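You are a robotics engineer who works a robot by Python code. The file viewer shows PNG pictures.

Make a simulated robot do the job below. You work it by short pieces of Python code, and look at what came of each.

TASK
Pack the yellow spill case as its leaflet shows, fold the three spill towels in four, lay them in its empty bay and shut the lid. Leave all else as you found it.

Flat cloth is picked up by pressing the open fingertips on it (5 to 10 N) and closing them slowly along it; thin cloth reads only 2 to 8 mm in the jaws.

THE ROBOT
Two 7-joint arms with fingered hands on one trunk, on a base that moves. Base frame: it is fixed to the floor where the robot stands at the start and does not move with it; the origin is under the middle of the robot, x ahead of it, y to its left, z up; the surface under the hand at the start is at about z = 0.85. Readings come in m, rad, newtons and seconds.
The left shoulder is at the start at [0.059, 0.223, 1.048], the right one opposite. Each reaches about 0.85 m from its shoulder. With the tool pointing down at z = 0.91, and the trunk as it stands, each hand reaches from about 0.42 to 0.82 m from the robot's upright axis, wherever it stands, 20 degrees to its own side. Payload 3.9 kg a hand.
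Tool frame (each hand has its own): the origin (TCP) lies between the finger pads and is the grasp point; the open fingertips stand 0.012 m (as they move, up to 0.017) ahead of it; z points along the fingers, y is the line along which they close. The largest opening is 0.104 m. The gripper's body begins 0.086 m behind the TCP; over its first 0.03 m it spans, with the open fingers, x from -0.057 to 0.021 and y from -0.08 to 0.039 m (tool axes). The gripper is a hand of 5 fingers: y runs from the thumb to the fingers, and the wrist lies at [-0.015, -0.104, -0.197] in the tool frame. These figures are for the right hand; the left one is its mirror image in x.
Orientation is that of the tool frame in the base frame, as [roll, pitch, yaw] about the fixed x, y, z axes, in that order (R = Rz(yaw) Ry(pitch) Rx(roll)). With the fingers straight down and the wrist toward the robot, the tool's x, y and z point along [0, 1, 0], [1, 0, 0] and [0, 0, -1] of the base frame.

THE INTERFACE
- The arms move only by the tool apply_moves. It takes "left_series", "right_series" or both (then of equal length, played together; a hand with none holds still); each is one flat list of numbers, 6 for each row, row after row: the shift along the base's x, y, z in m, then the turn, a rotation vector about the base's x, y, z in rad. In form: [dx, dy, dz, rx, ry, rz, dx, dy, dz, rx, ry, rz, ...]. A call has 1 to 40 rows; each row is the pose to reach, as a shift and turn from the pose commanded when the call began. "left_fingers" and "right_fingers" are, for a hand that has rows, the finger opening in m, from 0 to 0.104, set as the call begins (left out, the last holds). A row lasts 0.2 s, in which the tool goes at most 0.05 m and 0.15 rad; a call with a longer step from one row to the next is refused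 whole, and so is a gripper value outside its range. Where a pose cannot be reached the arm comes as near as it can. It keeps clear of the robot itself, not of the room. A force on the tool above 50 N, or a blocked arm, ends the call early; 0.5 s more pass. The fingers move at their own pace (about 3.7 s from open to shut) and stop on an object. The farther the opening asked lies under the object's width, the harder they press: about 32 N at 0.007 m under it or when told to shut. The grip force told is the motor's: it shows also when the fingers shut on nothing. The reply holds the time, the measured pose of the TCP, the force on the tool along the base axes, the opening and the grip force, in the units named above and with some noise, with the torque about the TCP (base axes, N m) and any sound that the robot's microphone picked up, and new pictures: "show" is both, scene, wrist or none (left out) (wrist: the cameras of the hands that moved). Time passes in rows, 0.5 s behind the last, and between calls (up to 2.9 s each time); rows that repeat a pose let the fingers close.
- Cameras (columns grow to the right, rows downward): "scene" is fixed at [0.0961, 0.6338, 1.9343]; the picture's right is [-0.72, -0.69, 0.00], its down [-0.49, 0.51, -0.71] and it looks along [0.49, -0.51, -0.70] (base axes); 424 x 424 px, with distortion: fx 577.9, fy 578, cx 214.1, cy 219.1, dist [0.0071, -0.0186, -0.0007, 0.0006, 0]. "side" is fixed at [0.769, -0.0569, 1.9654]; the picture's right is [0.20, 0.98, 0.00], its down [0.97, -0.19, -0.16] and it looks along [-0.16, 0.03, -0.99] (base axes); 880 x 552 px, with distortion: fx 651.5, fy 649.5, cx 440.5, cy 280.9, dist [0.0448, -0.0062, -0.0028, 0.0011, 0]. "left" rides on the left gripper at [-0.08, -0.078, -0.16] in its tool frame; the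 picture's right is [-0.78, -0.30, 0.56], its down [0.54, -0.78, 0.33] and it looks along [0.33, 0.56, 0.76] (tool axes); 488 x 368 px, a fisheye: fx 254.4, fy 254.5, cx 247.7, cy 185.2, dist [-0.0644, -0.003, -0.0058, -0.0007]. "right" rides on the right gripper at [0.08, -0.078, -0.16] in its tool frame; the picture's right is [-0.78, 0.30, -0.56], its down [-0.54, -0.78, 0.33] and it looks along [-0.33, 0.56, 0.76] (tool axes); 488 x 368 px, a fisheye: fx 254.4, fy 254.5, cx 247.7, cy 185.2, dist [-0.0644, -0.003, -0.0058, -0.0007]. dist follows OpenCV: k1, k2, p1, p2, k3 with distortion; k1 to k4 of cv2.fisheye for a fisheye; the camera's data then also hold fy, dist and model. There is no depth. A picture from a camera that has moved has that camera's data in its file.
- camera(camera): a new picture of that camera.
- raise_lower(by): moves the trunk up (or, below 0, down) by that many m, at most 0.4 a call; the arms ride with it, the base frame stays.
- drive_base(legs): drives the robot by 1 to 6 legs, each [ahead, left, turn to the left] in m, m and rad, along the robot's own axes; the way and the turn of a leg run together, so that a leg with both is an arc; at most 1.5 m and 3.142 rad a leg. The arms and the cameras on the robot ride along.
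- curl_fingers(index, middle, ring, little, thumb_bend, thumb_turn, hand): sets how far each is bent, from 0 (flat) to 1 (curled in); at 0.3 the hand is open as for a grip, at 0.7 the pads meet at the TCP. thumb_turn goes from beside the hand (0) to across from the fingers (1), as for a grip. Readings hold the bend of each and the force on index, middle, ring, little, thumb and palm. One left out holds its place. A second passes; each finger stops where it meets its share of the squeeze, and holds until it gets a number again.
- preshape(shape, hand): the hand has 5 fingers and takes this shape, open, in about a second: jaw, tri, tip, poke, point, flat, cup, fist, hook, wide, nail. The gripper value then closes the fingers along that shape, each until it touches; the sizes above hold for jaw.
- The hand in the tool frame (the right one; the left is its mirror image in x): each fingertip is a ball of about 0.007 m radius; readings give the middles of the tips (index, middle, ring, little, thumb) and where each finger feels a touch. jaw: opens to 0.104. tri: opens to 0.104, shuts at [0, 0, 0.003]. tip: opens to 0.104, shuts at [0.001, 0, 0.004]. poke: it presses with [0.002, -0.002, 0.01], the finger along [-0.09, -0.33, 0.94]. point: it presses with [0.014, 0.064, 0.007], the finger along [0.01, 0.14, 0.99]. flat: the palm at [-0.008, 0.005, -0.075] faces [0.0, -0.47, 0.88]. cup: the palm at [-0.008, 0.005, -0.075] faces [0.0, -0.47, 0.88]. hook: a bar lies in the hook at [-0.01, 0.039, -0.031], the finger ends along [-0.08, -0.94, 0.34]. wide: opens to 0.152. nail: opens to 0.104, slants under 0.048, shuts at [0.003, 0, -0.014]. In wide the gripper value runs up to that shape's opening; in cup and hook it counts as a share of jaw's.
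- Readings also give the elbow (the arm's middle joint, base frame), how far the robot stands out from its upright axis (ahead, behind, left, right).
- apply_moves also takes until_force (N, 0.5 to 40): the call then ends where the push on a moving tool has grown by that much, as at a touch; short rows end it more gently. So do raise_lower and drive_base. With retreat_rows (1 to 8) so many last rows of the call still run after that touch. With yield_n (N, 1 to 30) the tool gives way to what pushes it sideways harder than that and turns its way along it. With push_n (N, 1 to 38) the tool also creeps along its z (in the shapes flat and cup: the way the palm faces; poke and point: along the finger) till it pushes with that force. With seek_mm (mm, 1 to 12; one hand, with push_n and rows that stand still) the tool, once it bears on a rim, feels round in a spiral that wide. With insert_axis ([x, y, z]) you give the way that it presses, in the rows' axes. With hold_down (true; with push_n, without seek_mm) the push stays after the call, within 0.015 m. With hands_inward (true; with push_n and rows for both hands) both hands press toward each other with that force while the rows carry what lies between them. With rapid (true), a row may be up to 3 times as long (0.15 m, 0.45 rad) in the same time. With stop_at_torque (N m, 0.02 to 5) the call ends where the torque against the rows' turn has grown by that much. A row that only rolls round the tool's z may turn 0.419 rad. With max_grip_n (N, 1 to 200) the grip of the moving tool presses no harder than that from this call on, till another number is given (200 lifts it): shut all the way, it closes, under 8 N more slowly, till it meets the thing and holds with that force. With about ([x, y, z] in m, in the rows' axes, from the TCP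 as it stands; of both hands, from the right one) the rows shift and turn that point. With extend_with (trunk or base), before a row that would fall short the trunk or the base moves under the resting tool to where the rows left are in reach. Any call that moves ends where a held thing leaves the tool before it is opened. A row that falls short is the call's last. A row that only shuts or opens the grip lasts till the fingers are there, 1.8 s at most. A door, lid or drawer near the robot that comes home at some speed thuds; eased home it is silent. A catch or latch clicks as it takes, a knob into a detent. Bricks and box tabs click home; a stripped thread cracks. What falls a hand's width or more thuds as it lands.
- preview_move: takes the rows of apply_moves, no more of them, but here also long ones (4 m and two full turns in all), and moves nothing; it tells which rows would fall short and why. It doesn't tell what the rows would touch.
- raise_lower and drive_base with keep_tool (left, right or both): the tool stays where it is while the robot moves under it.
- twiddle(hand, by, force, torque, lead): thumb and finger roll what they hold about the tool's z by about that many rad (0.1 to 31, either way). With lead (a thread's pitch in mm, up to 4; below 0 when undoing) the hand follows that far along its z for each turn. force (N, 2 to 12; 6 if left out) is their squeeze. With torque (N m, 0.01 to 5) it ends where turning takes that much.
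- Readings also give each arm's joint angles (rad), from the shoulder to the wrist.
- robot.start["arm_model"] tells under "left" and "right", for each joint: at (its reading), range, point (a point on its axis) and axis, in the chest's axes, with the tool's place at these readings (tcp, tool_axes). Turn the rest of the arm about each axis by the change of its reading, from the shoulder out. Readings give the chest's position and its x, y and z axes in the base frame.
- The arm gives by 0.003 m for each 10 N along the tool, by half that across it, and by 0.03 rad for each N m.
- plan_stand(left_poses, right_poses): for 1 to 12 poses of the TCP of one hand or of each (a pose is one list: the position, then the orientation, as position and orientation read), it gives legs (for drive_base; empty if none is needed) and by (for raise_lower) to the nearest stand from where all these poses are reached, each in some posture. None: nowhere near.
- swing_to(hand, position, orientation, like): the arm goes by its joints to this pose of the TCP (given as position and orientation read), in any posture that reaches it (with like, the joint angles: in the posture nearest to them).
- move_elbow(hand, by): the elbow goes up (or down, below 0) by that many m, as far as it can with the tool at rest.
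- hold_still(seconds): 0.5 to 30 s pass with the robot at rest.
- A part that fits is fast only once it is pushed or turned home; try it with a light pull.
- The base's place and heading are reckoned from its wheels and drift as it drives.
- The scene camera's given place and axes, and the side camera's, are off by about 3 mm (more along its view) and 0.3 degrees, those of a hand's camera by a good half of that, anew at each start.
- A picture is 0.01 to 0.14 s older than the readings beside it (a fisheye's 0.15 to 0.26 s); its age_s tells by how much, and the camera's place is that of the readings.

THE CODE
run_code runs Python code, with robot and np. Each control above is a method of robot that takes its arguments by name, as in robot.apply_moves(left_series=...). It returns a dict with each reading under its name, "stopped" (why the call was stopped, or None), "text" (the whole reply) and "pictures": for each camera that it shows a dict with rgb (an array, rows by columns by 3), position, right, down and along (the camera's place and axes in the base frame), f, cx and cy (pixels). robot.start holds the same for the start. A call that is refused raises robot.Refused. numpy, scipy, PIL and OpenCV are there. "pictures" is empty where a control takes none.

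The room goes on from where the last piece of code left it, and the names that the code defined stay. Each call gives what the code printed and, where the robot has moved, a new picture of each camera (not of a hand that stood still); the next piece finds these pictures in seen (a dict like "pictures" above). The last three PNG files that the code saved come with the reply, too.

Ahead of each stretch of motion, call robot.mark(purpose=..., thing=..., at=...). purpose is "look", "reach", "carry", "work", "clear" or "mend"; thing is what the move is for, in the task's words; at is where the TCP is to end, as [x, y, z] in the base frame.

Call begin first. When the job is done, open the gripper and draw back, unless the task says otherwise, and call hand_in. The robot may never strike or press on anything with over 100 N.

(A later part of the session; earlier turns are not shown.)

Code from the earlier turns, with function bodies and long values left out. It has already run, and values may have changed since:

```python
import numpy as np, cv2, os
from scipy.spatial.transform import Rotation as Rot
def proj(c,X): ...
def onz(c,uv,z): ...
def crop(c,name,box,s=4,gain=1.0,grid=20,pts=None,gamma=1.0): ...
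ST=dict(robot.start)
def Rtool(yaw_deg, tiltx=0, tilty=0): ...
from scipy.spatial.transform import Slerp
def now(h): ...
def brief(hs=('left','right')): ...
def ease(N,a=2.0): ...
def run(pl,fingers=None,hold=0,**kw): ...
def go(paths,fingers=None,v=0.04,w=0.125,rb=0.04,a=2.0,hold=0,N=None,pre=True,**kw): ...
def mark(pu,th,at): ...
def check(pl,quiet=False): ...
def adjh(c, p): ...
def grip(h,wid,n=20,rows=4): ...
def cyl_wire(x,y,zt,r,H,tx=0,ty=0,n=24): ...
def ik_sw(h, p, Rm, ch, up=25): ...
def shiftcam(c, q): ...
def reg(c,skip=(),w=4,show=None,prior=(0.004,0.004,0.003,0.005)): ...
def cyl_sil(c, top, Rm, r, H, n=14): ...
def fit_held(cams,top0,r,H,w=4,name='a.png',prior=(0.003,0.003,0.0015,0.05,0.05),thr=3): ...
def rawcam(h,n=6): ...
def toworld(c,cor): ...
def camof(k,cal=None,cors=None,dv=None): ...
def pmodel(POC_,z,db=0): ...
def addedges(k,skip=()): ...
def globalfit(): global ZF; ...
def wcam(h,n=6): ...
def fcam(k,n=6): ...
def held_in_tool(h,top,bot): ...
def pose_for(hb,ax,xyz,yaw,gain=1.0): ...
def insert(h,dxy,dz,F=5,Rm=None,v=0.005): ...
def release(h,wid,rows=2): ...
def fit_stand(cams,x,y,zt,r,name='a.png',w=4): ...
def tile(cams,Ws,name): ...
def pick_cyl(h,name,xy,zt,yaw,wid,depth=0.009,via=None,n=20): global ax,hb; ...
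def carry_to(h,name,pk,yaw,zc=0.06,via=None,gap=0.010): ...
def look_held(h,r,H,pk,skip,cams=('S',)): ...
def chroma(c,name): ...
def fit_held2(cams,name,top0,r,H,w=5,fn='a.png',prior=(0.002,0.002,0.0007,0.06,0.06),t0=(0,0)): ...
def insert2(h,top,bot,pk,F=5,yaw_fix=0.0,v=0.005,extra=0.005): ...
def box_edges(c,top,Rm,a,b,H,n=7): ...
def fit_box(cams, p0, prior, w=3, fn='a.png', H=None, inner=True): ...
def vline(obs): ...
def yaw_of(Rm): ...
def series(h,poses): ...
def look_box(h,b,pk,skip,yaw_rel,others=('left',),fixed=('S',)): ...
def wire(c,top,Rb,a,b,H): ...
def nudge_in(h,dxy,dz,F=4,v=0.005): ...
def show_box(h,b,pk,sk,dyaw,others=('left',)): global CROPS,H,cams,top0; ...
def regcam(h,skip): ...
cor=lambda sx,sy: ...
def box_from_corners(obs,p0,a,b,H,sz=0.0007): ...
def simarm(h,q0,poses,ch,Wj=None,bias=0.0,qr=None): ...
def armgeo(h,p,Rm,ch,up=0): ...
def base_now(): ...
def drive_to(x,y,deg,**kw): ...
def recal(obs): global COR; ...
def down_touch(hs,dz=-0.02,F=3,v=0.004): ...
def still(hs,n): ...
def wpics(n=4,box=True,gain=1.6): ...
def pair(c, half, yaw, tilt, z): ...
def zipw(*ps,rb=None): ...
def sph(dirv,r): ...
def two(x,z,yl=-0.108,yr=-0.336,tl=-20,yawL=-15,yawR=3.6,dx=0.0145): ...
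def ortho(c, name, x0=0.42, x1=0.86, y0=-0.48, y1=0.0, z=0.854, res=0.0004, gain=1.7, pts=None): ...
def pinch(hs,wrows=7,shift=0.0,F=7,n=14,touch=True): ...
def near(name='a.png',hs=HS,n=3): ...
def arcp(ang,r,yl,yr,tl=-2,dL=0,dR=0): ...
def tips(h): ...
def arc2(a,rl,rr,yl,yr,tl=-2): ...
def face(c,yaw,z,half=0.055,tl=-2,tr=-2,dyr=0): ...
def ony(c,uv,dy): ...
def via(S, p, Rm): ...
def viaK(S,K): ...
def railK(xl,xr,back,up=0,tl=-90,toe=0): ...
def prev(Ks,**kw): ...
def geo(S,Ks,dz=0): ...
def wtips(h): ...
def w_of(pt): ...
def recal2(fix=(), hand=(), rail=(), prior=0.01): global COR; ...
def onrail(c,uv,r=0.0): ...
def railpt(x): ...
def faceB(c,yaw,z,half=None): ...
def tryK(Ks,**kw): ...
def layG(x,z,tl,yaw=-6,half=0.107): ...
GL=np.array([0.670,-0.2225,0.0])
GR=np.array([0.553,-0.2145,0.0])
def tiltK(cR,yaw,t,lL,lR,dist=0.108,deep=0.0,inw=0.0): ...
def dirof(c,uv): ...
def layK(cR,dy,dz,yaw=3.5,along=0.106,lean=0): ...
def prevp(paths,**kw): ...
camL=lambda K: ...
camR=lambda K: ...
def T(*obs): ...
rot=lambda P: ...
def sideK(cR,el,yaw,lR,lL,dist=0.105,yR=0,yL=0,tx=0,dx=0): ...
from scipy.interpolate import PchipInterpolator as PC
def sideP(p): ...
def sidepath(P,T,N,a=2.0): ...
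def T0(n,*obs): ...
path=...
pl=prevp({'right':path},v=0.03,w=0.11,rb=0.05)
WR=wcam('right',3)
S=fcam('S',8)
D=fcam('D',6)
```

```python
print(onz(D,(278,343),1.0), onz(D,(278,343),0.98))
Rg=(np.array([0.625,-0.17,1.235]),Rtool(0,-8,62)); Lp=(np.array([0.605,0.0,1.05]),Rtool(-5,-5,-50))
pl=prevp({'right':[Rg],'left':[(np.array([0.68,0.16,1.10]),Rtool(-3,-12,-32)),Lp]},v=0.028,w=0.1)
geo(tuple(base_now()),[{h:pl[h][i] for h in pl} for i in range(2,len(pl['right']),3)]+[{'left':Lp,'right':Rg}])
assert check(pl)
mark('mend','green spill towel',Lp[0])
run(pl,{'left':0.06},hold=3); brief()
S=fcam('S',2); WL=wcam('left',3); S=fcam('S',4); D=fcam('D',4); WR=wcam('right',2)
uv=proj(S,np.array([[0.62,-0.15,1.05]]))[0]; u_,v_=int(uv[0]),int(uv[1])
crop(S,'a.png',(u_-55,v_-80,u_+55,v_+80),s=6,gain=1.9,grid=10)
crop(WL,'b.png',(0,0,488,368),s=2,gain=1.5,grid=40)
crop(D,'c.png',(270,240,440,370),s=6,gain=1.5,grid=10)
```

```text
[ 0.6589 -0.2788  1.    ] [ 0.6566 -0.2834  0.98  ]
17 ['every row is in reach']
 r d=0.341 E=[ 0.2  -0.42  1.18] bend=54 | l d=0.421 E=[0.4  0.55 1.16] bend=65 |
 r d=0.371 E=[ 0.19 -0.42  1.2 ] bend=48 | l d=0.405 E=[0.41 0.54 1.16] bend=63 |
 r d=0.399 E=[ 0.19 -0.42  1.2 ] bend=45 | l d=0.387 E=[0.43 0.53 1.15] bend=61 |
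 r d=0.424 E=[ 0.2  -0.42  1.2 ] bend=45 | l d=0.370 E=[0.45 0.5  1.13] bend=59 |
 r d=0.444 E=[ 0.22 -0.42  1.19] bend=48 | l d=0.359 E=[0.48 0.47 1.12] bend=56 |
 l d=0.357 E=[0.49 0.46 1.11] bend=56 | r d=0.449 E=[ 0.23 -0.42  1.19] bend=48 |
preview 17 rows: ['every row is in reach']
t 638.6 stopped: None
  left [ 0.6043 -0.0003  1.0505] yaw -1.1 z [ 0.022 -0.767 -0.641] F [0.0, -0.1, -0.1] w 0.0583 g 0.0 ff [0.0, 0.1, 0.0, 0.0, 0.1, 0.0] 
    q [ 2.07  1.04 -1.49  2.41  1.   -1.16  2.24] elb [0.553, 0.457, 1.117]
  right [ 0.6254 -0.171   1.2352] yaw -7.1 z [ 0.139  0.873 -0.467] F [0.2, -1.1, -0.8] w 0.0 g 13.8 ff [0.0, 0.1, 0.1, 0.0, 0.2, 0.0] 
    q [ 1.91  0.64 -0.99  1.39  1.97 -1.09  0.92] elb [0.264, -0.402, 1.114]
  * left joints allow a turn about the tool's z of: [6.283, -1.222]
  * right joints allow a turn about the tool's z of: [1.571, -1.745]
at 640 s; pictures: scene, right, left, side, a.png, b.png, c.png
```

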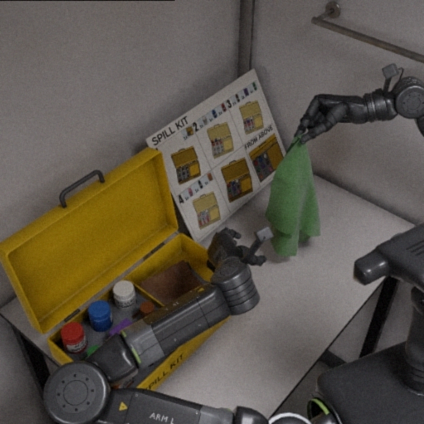

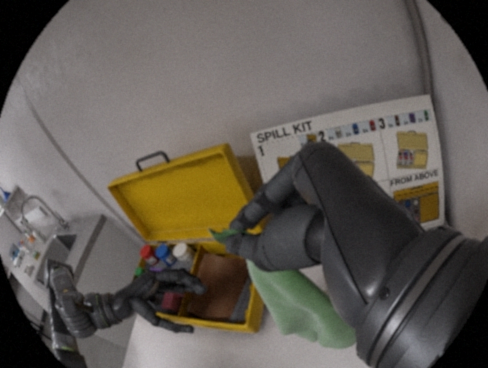

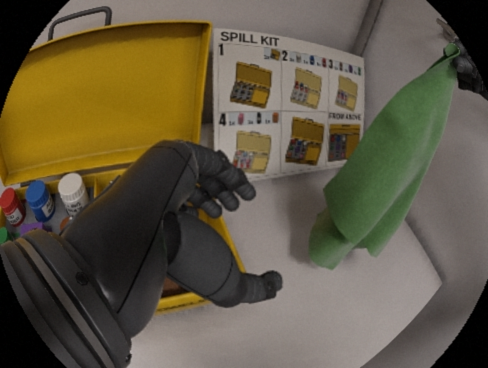

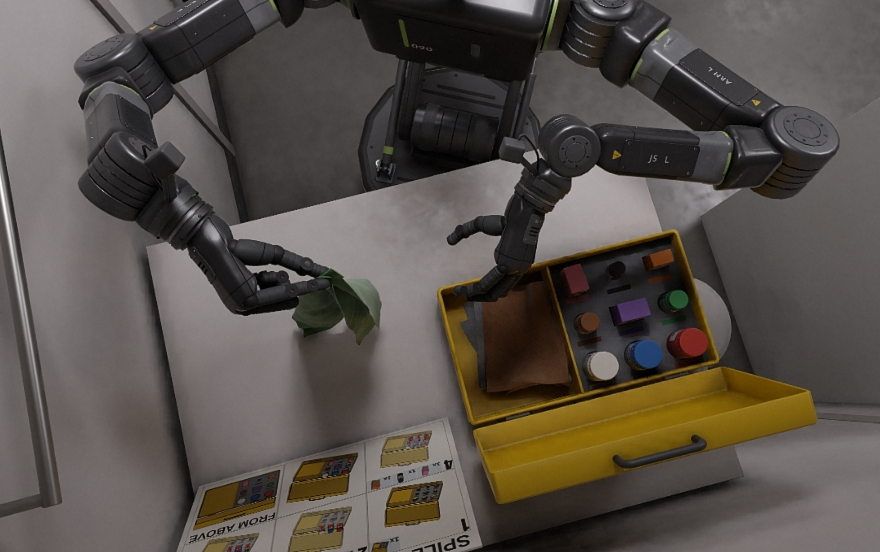

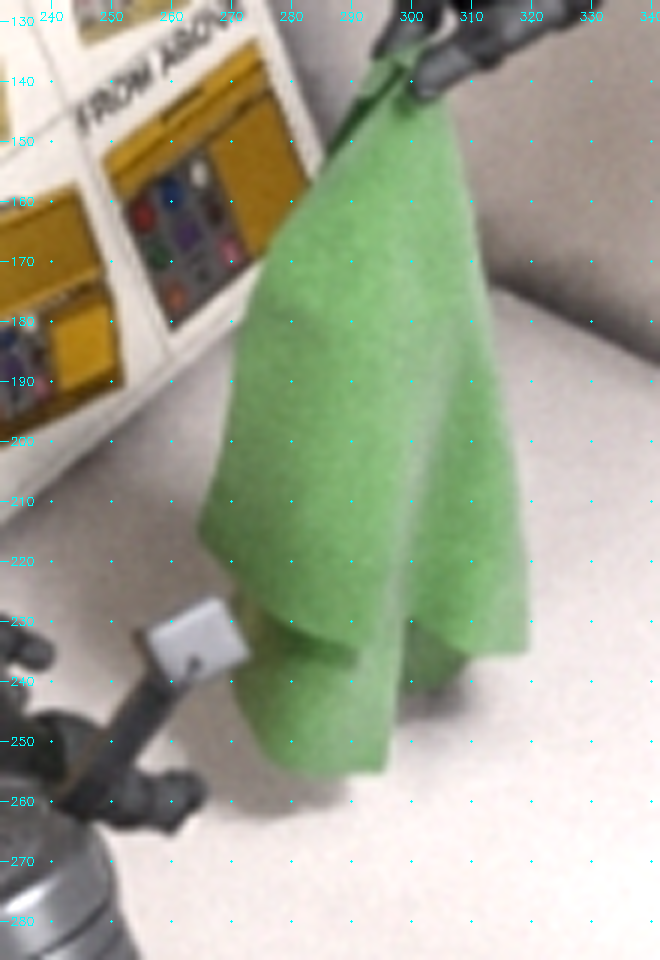

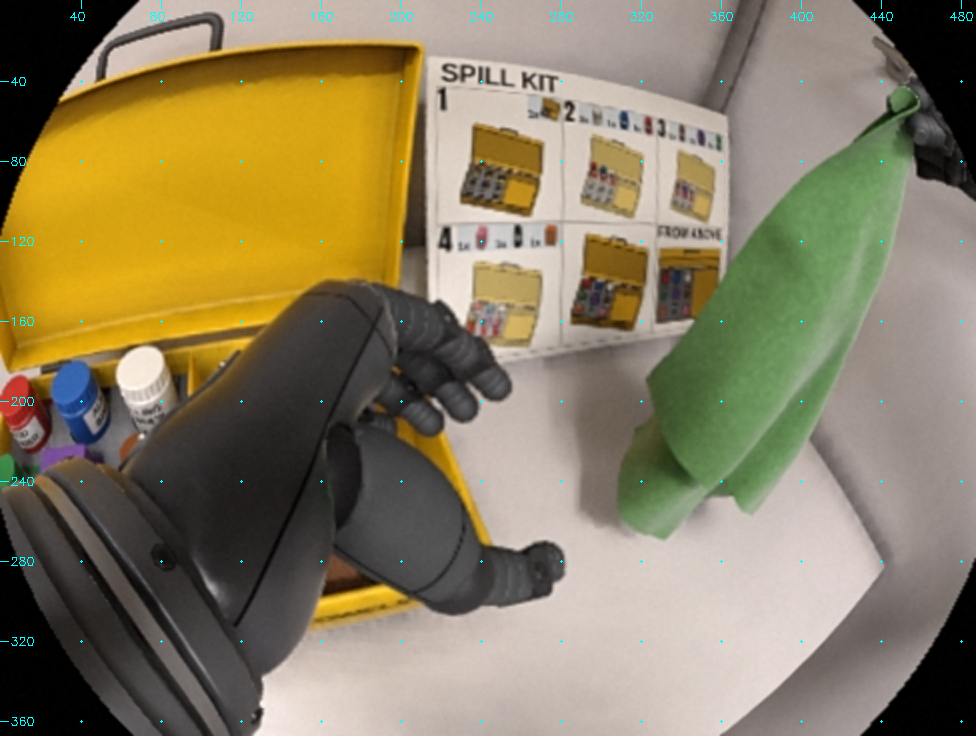

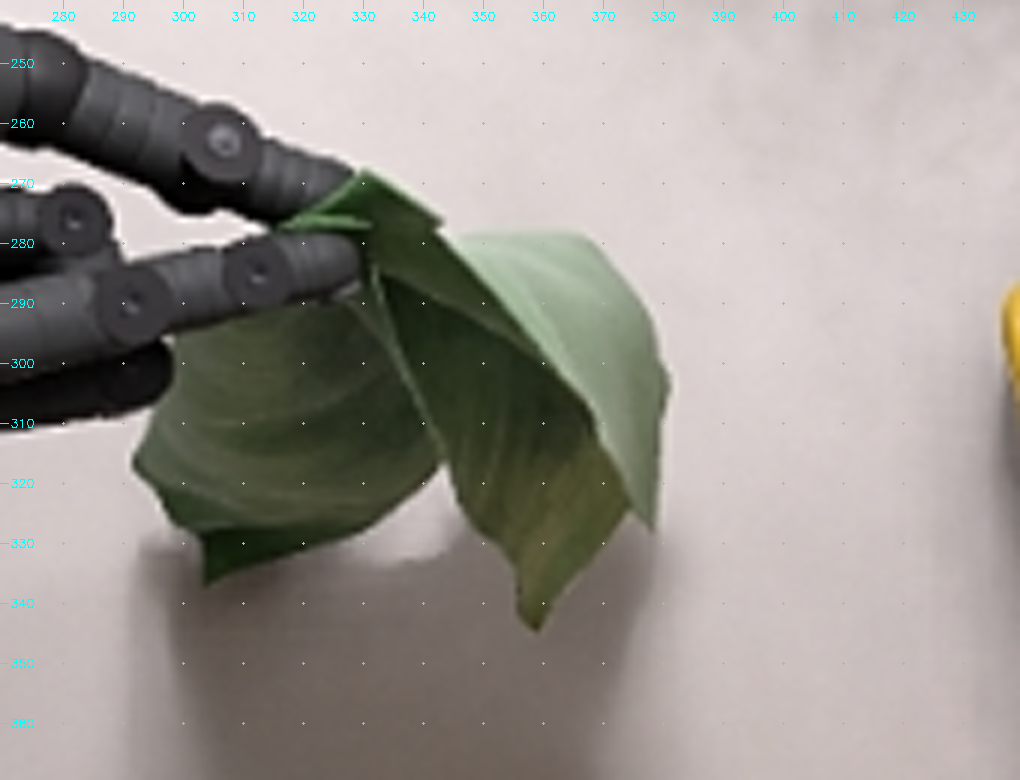

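```python
pR=now('right')[0]; WL=wcam('left',8); D=fcam('D',8); S=fcam('S',8)
p2=T((S,(264.5,215)),(WL,(323,189)),(D,(378.5,328)))
b1=T((S,(275,228)),(WL,(334,226))); b2=T((S,(292,235)),(WL,(355,244)))
p4=T((WL,(317,214)),(D,(359,345)))
e1=T((S,(270,190)),(WL,(360,138))); 
for z in (1.02,1.05,1.08): print(onz(D,(372,318),z), onz(D,(368,306),z))
crop(WL,'b.png',(290,120,420,280),s=6,gain=1.8,grid=10)
crop(D,'c.png',(330,265,400,355),s=10,gain=1.9,grid=10)
```

```text
[ 0.6661 -0.129   1.0103] [0.0002, 0.0007, 0.0008] dist 0.232 off [ 0.041  0.042 -0.225]
[ 0.5948 -0.0757  1.0538] [0.0025, 0.0025] dist 0.207 off [-0.031  0.095 -0.181]
[ 0.5818 -0.1235  1.0124] [0.0022, 0.0022] dist 0.232 off [-0.044  0.048 -0.223]
[ 0.6786 -0.1697  0.9301] [0.0002, 0.0002] dist 0.31 off [ 0.053  0.001 -0.305]
[ 0.649  -0.1172  1.1053] [0.0004, 0.0004] dist 0.143 off [ 0.024  0.054 -0.13 ]
[ 0.6515 -0.1344  1.02  ] [ 0.6329 -0.137   1.02  ]
[ 0.6552 -0.132   1.05  ] [ 0.6373 -0.1345  1.05  ]
[ 0.659  -0.1295  1.08  ] [ 0.6416 -0.132   1.08  ]
at 640 s; pictures: b.png, c.png
```

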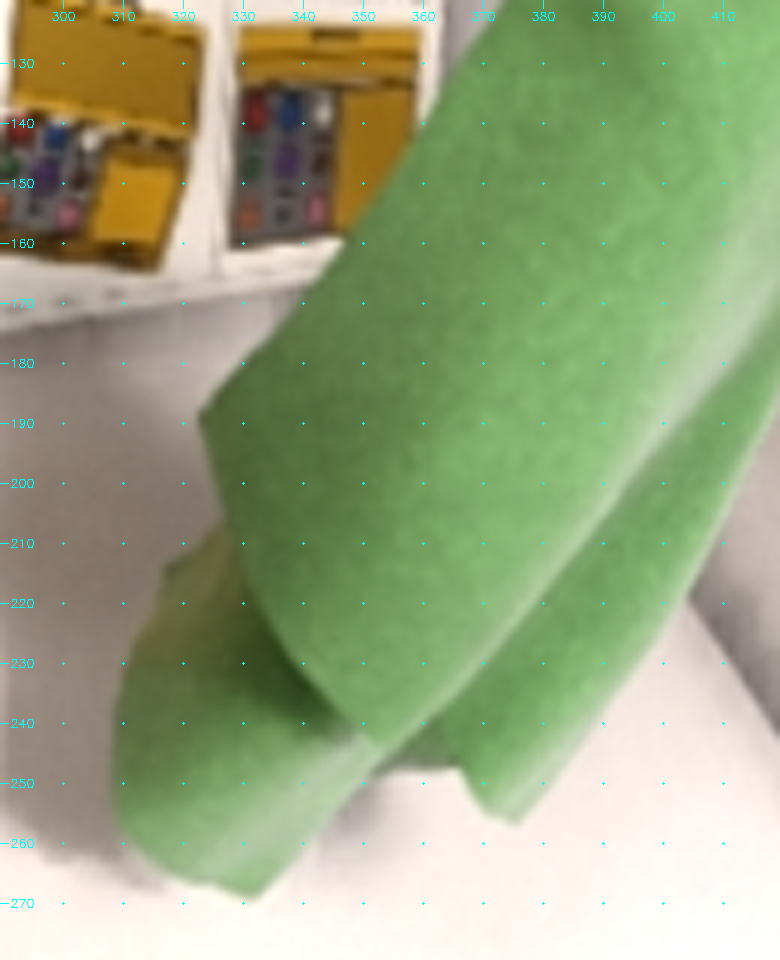

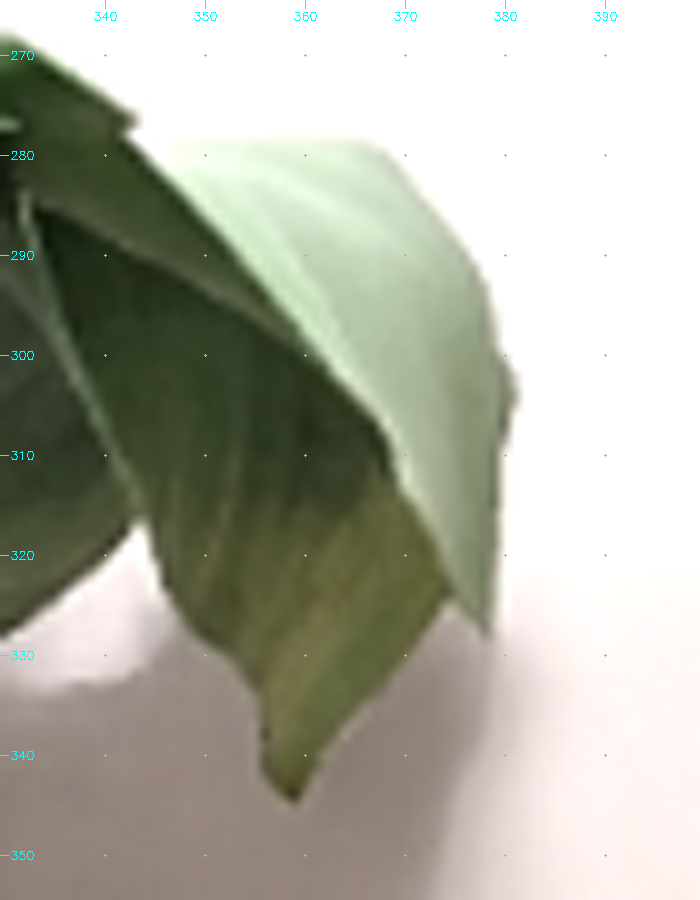

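```python
RLg=Rtool(-84,0,-40); G=np.array([0.649,-0.122,1.026])
path=[(np.array([0.69,-0.03,1.075]),Rtool(-48,-3,-42)),(np.array([0.706,-0.112,1.06]),Rtool(-80,0,-40)),(np.array([0.68,-0.121,1.045]),RLg),(G,RLg)]
pl=prevp({'left':path},v=0.022,w=0.12,rb=0.025)
geo(tuple(base_now()),[{'left':pl['left'][i]} for i in range(2,len(pl['left']),3)]+[{'left':pl['left'][-1]}])
assert check(pl)
mark('mend','green spill towel',G)
run(pl,{'left':0.03}); brief()
WL=wcam('left',3); D=fcam('D',3); S=fcam('S',3)
tp=np.vstack([wtips('left'),now('left')[0]])
crop(WL,'a.png',(150,110,420,350),s=4,gain=1.8,grid=20,pts=proj(WL,tp))
crop(D,'b.png',(310,260,440,370),s=8,gain=1.7,grid=10,pts=proj(D,tp))
crop(S,'c.png',(220,150,330,270),s=8,gain=1.9,grid=10,pts=proj(S,tp))
```

```text
17 ['every row is in reach']
 l d=0.412 E=[0.49 0.46 1.12] bend=44 |
 l d=0.508 E=[0.5  0.41 1.13] bend=49 |
 l d=0.601 E=[0.51 0.31 1.13] bend=72 |
 l d=0.684 E=[0.51 0.18 1.13] bend=97 |
 l d=0.691 E=[0.5  0.15 1.12] bend=101 |
 l d=0.674 E=[0.5  0.15 1.11] bend=100 |
preview 17 rows: ['every row is in reach']
t 644.2 stopped: None
  left [ 0.6493 -0.1223  1.0267] yaw -83.9 z [-0.638 -0.067 -0.767] F [-0.1, -0.5, 0.1] w 0.0293 g 0.3 ff [0.0, 0.1, 0.1, 0.1, 0.1, 0.0] 
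    q [ 1.81  0.34 -1.29  0.96  2.26 -1.43 -0.13] elb [0.606, 0.235, 1.086]
  right [ 0.6245 -0.1717  1.2347] yaw -7.2 z [ 0.14   0.873 -0.467] F [0.1, -1.1, -0.9] w 0.0 g 13.7 ff [0.1, 0.0, 0.1, 0.0, 0.0, 0.1] 
    q [ 1.91  0.65 -0.99  1.4   1.96 -1.08  0.92] elb [0.262, -0.402, 1.1139]
  * left joints allow a turn about the tool's z of: [0.698, -1.92]
at 645 s; pictures: scene, left, side, a.png, b.png, c.png
```

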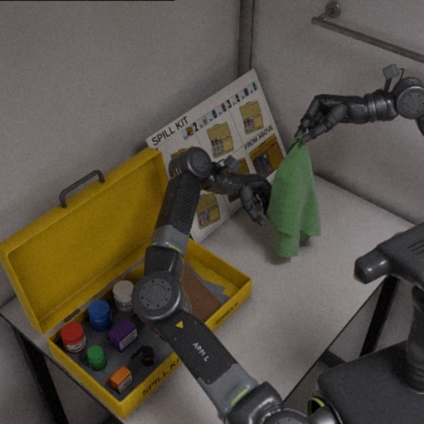

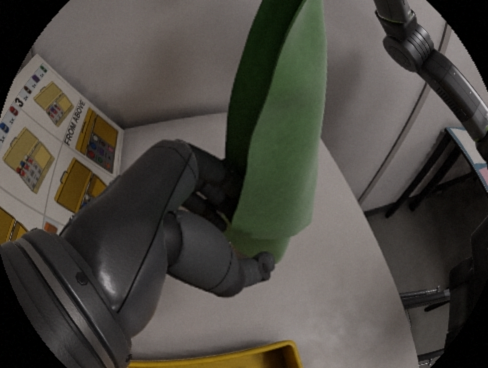

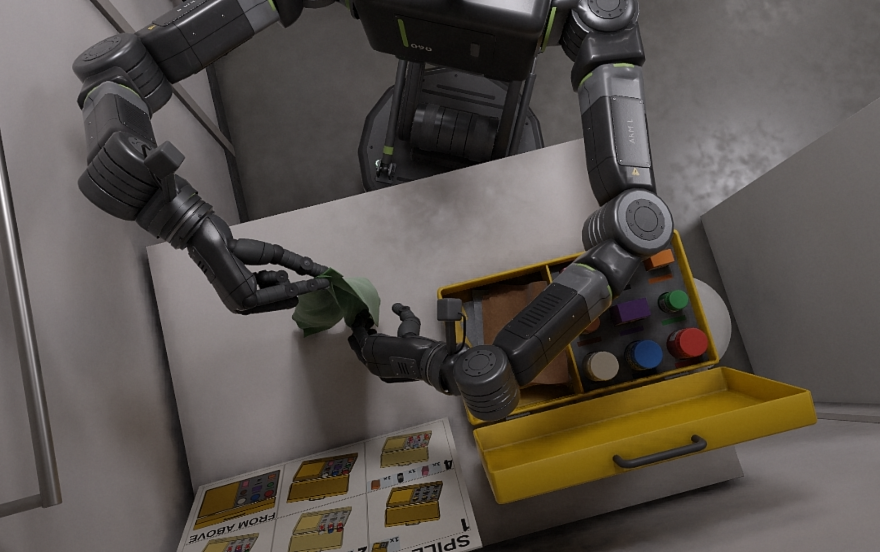

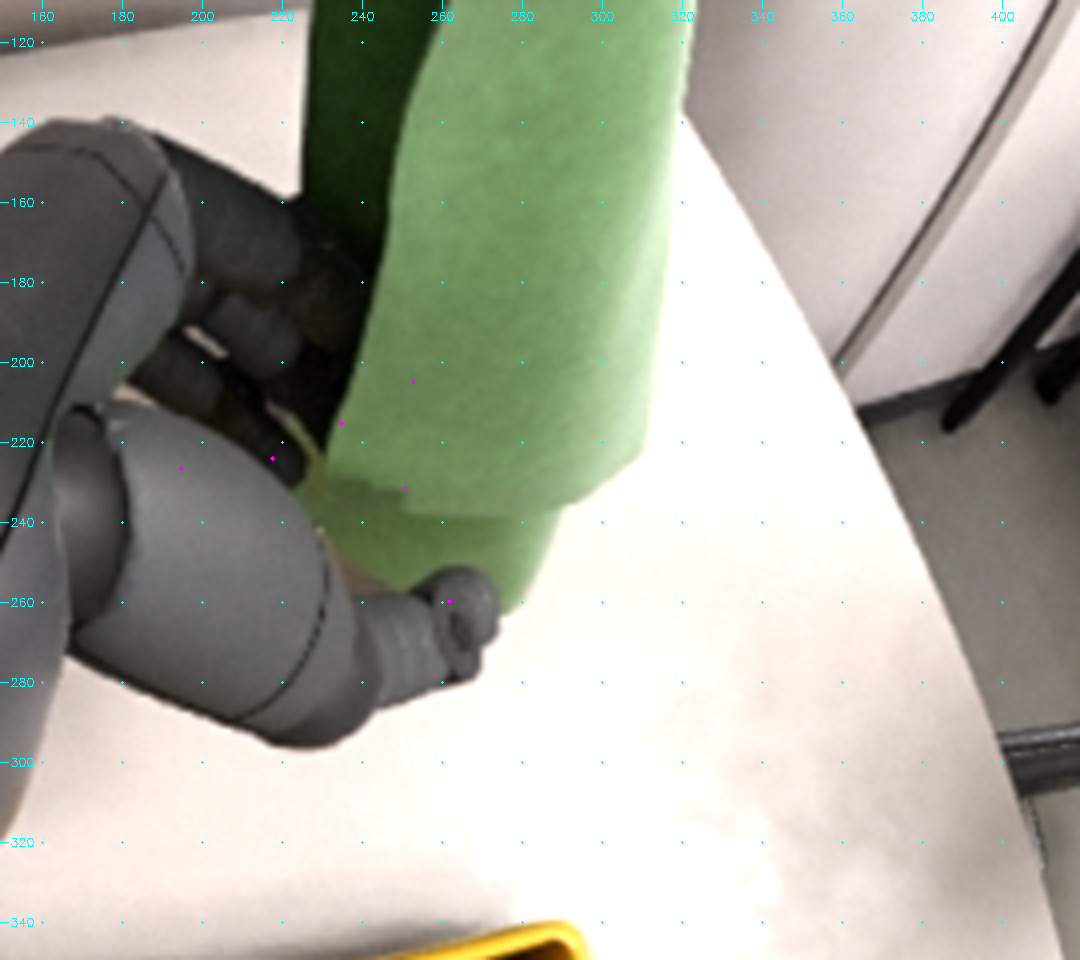

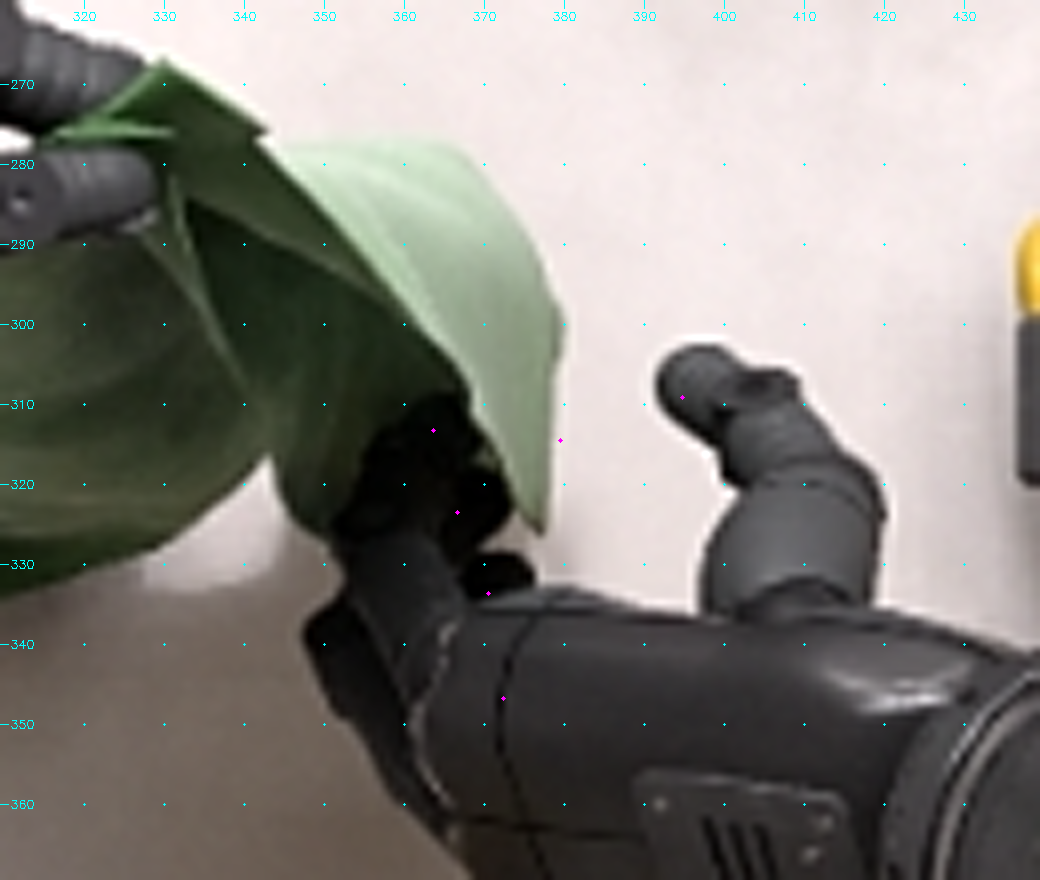

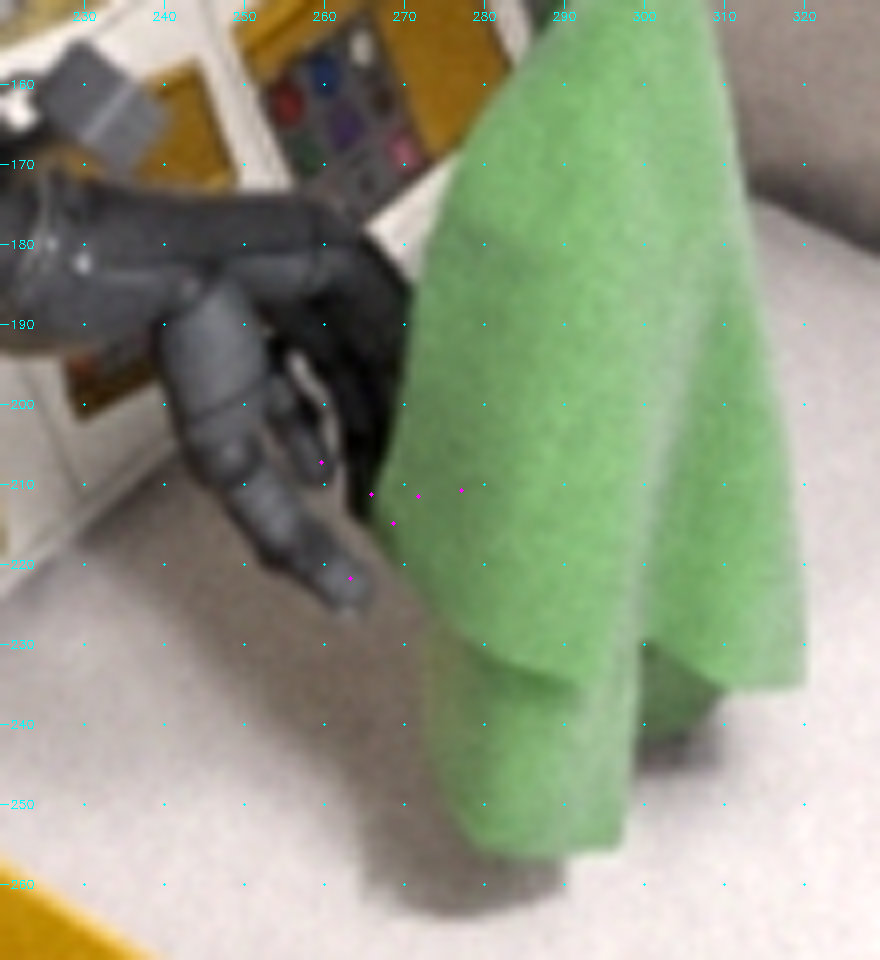

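```python
p,Rm=now('left'); tgt=p+[-0.005,-0.002,-0.001]
mark('mend','green spill towel',tgt)
run({'left':[(p+(tgt-p)*s,Rm) for s in (0.4,0.8,1,1,1,1)]},{'left':0.0},max_grip_n=14); brief('left'); print(np.array(ST['left_fingertips'])[[0,1,4]])
def syncpath(keys,T,N,a=2.0):
    # keys: list of {'left':(p,R),'right':(p,R)}; the present pose is put in front
    out={}; s=np.array(ease(N,a))*T[-1]
    for h in keys[0]:
        Pp=np.array([now(h)[0]]+[k[h][0] for k in keys]); Rs=Rot.from_matrix([now(h)[1]]+[k[h][1] for k in keys])
        f=PC(T,Pp,axis=0); sl=Slerp(T,Rs)
        out[h]=[(f(t),sl(min(t,T[-1])).as_matrix()) for t in s]
    return out
def hang(x,z,tl,lR=15,lL=0,half=0.104,yaw=-6):
    K=layG(x,z,tl,yaw,half); return {'left':(K['left'][0],Rtool(yaw,tl,-lL)),'right':(K['right'][0],Rtool(yaw,tl,lR))}
k1={'left':(np.array([0.665,-0.085,1.075]),Rtool(-60,-15,-33)),'right':(np.array([0.645,-0.21,1.232]),Rtool(-2,-22,48))}
k2={'left':(np.array([0.70,-0.088,1.15]),Rtool(-30,-36,-17)),'right':(np.array([0.68,-0.275,1.228]),Rtool(-4,-40,30))}
k3=hang(0.735,1.218,-55)
pl=syncpath([k1,k2,k3],[0,1,2,3.1],19)
print([round(float(np.linalg.norm(a[0]-b[0])),3) for a,b in zip(pl['left'],pl['right'])])
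print([round(float(np.linalg.norm(camL(a)-camR(b))),3) for a,b in zip(pl['left'],pl['right'])])
print([ (b[0]+b[1]@np.array([-0.015,-0.104,-0.197])).round(2) for b in pl['right'][::3]])
print(GL,GR); check(pl)
```

```text
t 646.5 stopped: None
  left [ 0.6443 -0.1231  1.0252] yaw -83.9 z [-0.638 -0.067 -0.767] F [-0.2, -0.4, 0.6] w 0.0 g 12.5 ff [0.1, 0.0, 0.1, 0.0, 0.1, 0.0] 
    q [ 1.8   0.35 -1.29  0.99  2.26 -1.42 -0.11] elb [0.607, 0.238, 1.084]
  * left joints allow a turn about the tool's z of: [0.698, -1.92]
[[-0.0074  0.0044  0.0039]
 [ 0.0114  0.0019  0.005 ]
 [-0.0002 -0.0097  0.0034]]
[0.215, 0.213, 0.21, 0.208, 0.206, 0.203, 0.2, 0.197, 0.196, 0.197, 0.2, 0.204, 0.207, 0.209, 0.21, 0.21, 0.209, 0.208, 0.208]
[0.322, 0.325, 0.326, 0.326, 0.323, 0.316, 0.301, 0.281, 0.26, 0.239, 0.216, 0.192, 0.173, 0.153, 0.13, 0.107, 0.084, 0.067, 0.061]
[array([ 0.49, -0.34,  1.31]), array([ 0.48, -0.33,  1.32]), array([ 0.47, -0.32,  1.32]), array([ 0.47, -0.32,  1.31]), array([ 0.47, -0.32,  1.29]), array([ 0.49, -0.33,  1.26]), array([ 0.5 , -0.34,  1.24])]
[ 0.67   -0.2225  0.    ] [ 0.553  -0.2145  0.    ]
preview 19 rows: ['every row is in reach']
at 647 s; pictures: scene, left, side
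```

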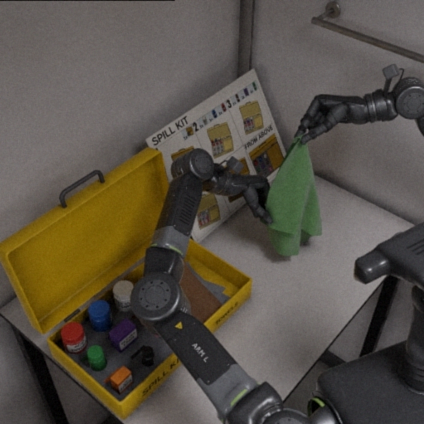

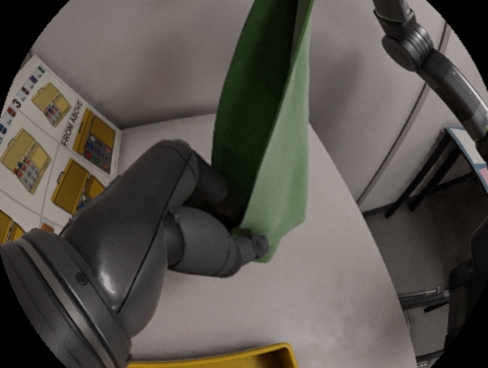

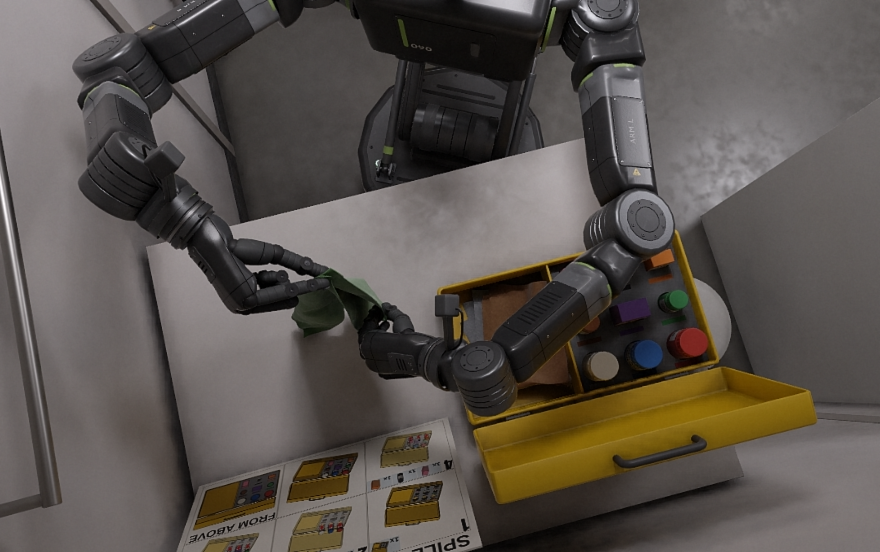

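```python
mark('mend','green spill towel',k3['left'][0])
run(pl,hold=3); brief(); print(np.array(ST['left_fingertips'])[[0,1,4]],np.array(ST['right_fingertips'])[[0,4]])
S=fcam('S',2); WL=wcam('left',2); WR=wcam('right',2); S=fcam('S',3); D=fcam('D',3)
crop(S,'a.png',(200,60,360,260),s=5,gain=1.9,grid=20)
crop(D,'b.png',(190,300,420,450),s=4,gain=1.6,grid=20)
crop(WL,'c.png',(0,0,488,368),s=2,gain=1.5,grid=40)
```

```text
t 652.3 stopped: None
  left [ 0.7445 -0.1325  1.2188] yaw -6.4 z [ 0.818 -0.084 -0.569] F [-0.6, -2.8, -0.4] w 0.0 g 13.4 ff [0.0, 0.1, 0.0, 0.1, 0.0, 0.1] 
    q [ 2.38  0.18 -1.8   1.53  0.6  -1.57  1.61] elb [0.538, 0.21, 1.249]
  right [ 0.7241 -0.3364  1.2183] yaw -26.3 z [ 0.829  0.065 -0.555] F [0.4, 3.2, -0.5] w 0.0 g 14.3 ff [0.0, 0.0, 0.0, 0.0, 0.1, 0.0] 
    q [ 1.93  0.75 -1.26  1.52  0.75 -0.64  1.09] elb [0.234, -0.418, 1.111]
  * left joints allow a turn about the tool's z of: [2.618, -1.396]
  * right joints allow a turn about the tool's z of: [2.269, -0.349]
[[-0.0031  0.0025  0.0036]
 [ 0.0106 -0.0005  0.0037]
 [-0.0012 -0.0081  0.0038]] [[ 0.0015  0.0035  0.0037]
 [ 0.     -0.0094  0.0039]]
at 654 s; pictures: scene, right, left, side, a.png, b.png, c.png
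```

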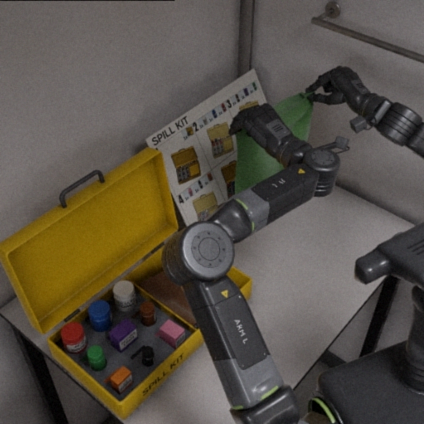

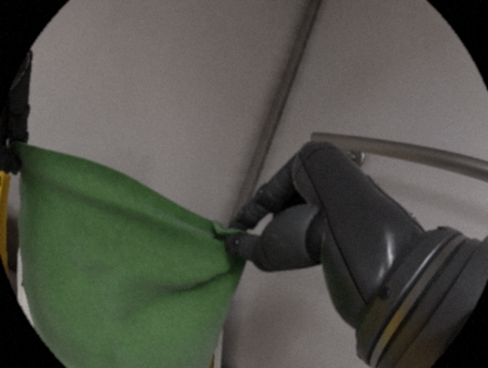

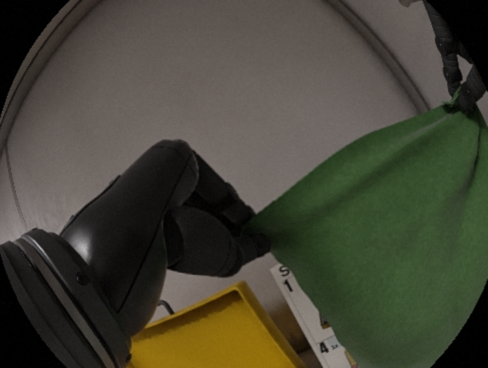

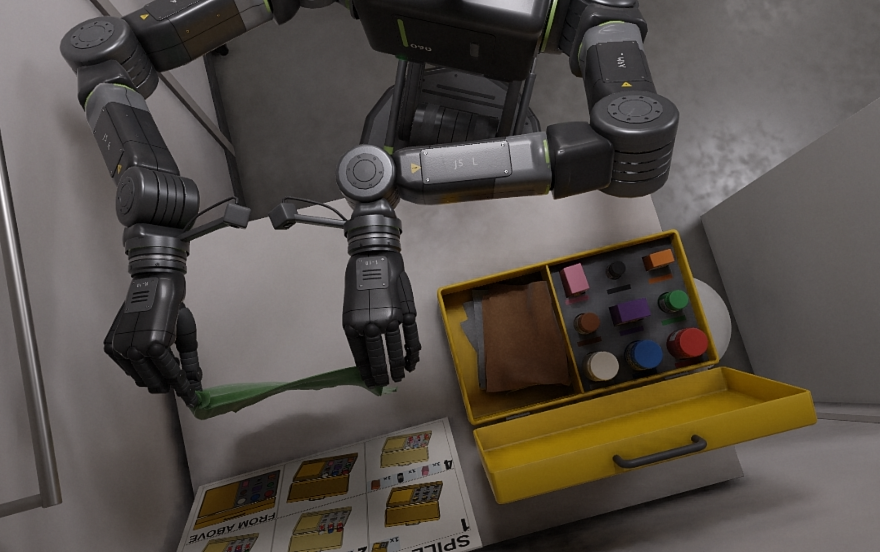

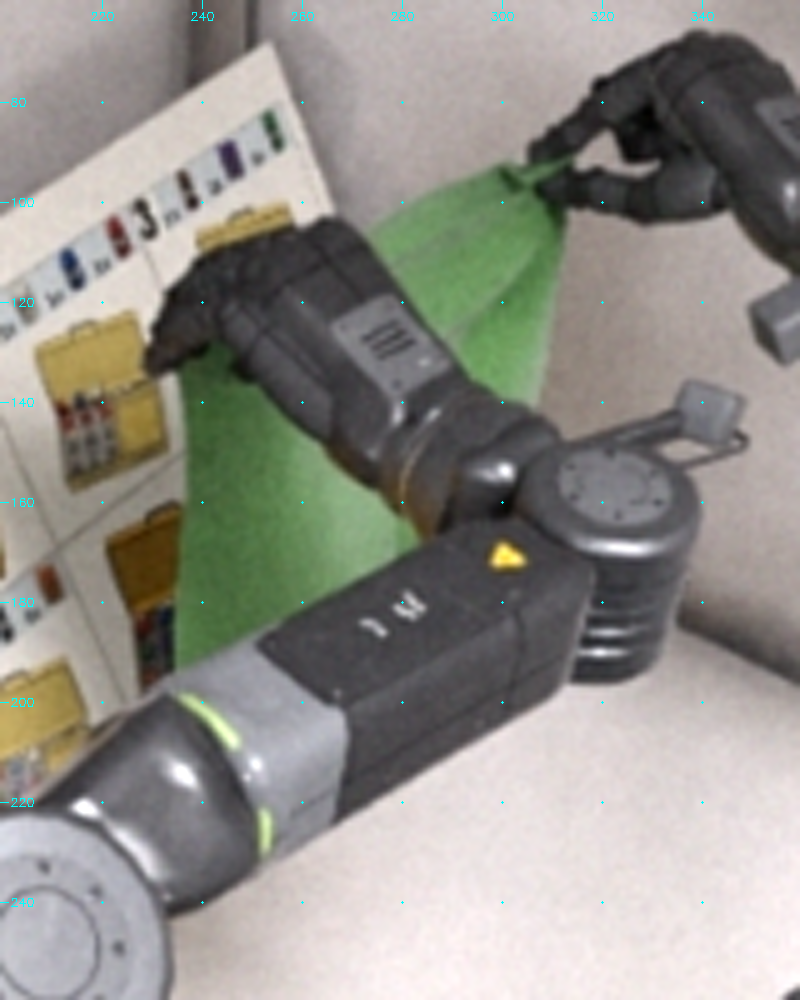

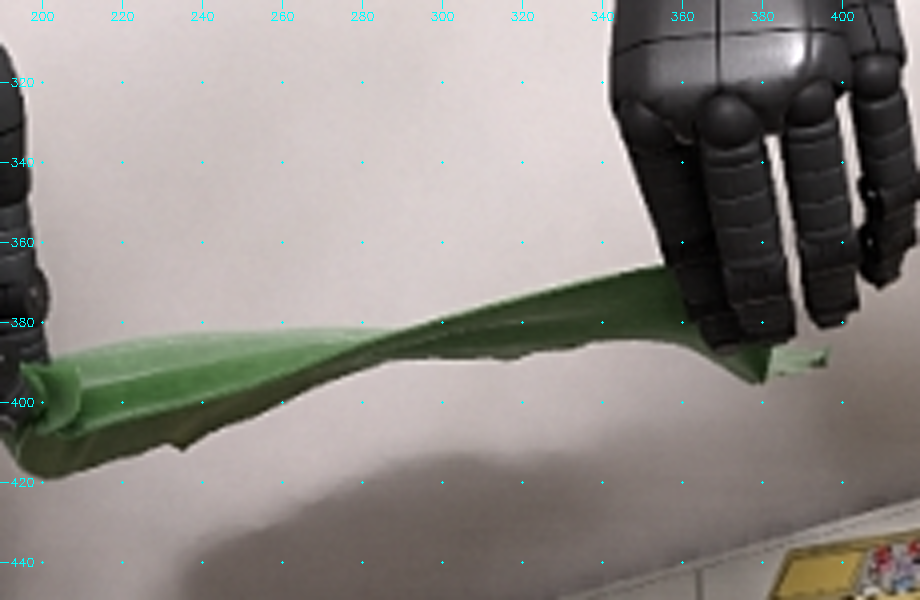

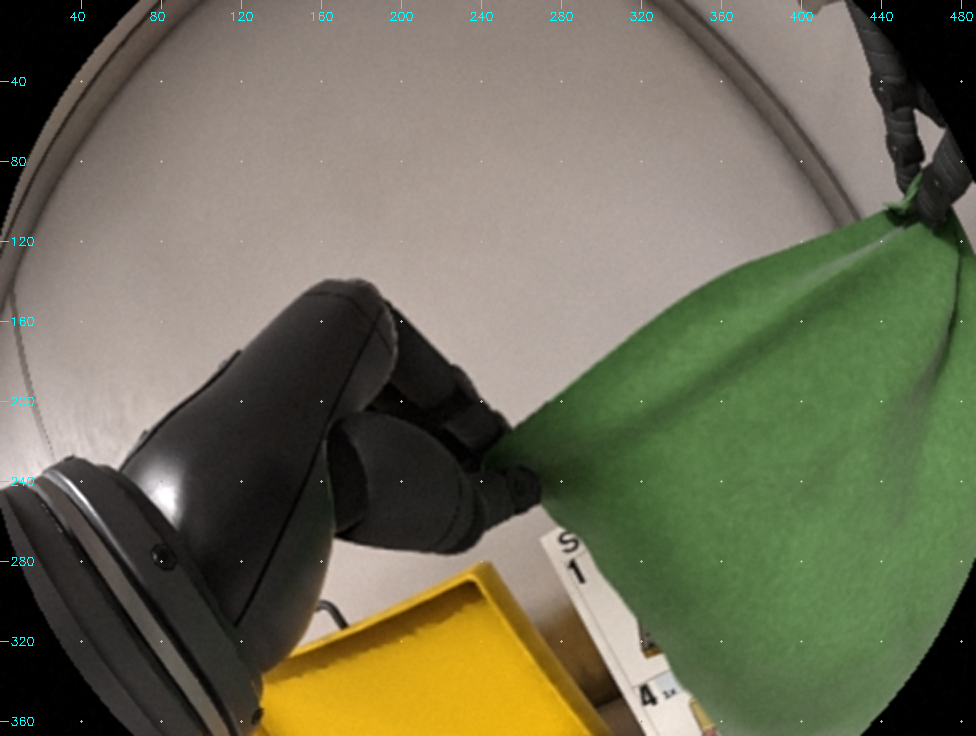

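```python
for z in (0.86,0.88,0.90): print(z,onz(D,(235,411),z),onz(D,(380,395),z),onz(D,(315,389),z))
for z in (1.0,1.1,1.15,1.2): print(z,onz(D,(201,419),z),onz(D,(194,408),z))
WR=wcam('right',4); D=fcam('D',6)
crop(WR,'a.png',(120,160,320,368),s=5,gain=2.0,grid=20)
crop(D,'b.png',(170,360,270,440),s=10,gain=2.2,grid=10)
```

```text
0.86 [ 0.7409 -0.3977  0.86  ] [ 0.7619 -0.1572  0.86  ] [ 0.731  -0.2621  0.86  ]
0.88 [ 0.7415 -0.3915  0.88  ] [ 0.762  -0.1554  0.88  ] [ 0.7317 -0.2584  0.88  ]
0.9 [ 0.742  -0.3854  0.9   ] [ 0.7622 -0.1535  0.9   ] [ 0.7324 -0.2547  0.9   ]
1.0 [ 0.7463 -0.404   1.    ] [ 0.7288 -0.4118  1.    ]
1.1 [ 0.7488 -0.3682  1.1   ] [ 0.7331 -0.3752  1.1   ]
1.15 [ 0.75   -0.3503  1.15  ] [ 0.7352 -0.3569  1.15  ]
1.2 [ 0.7512 -0.3323  1.2   ] [ 0.7373 -0.3385  1.2   ]
at 654 s; pictures: a.png, b.png
```

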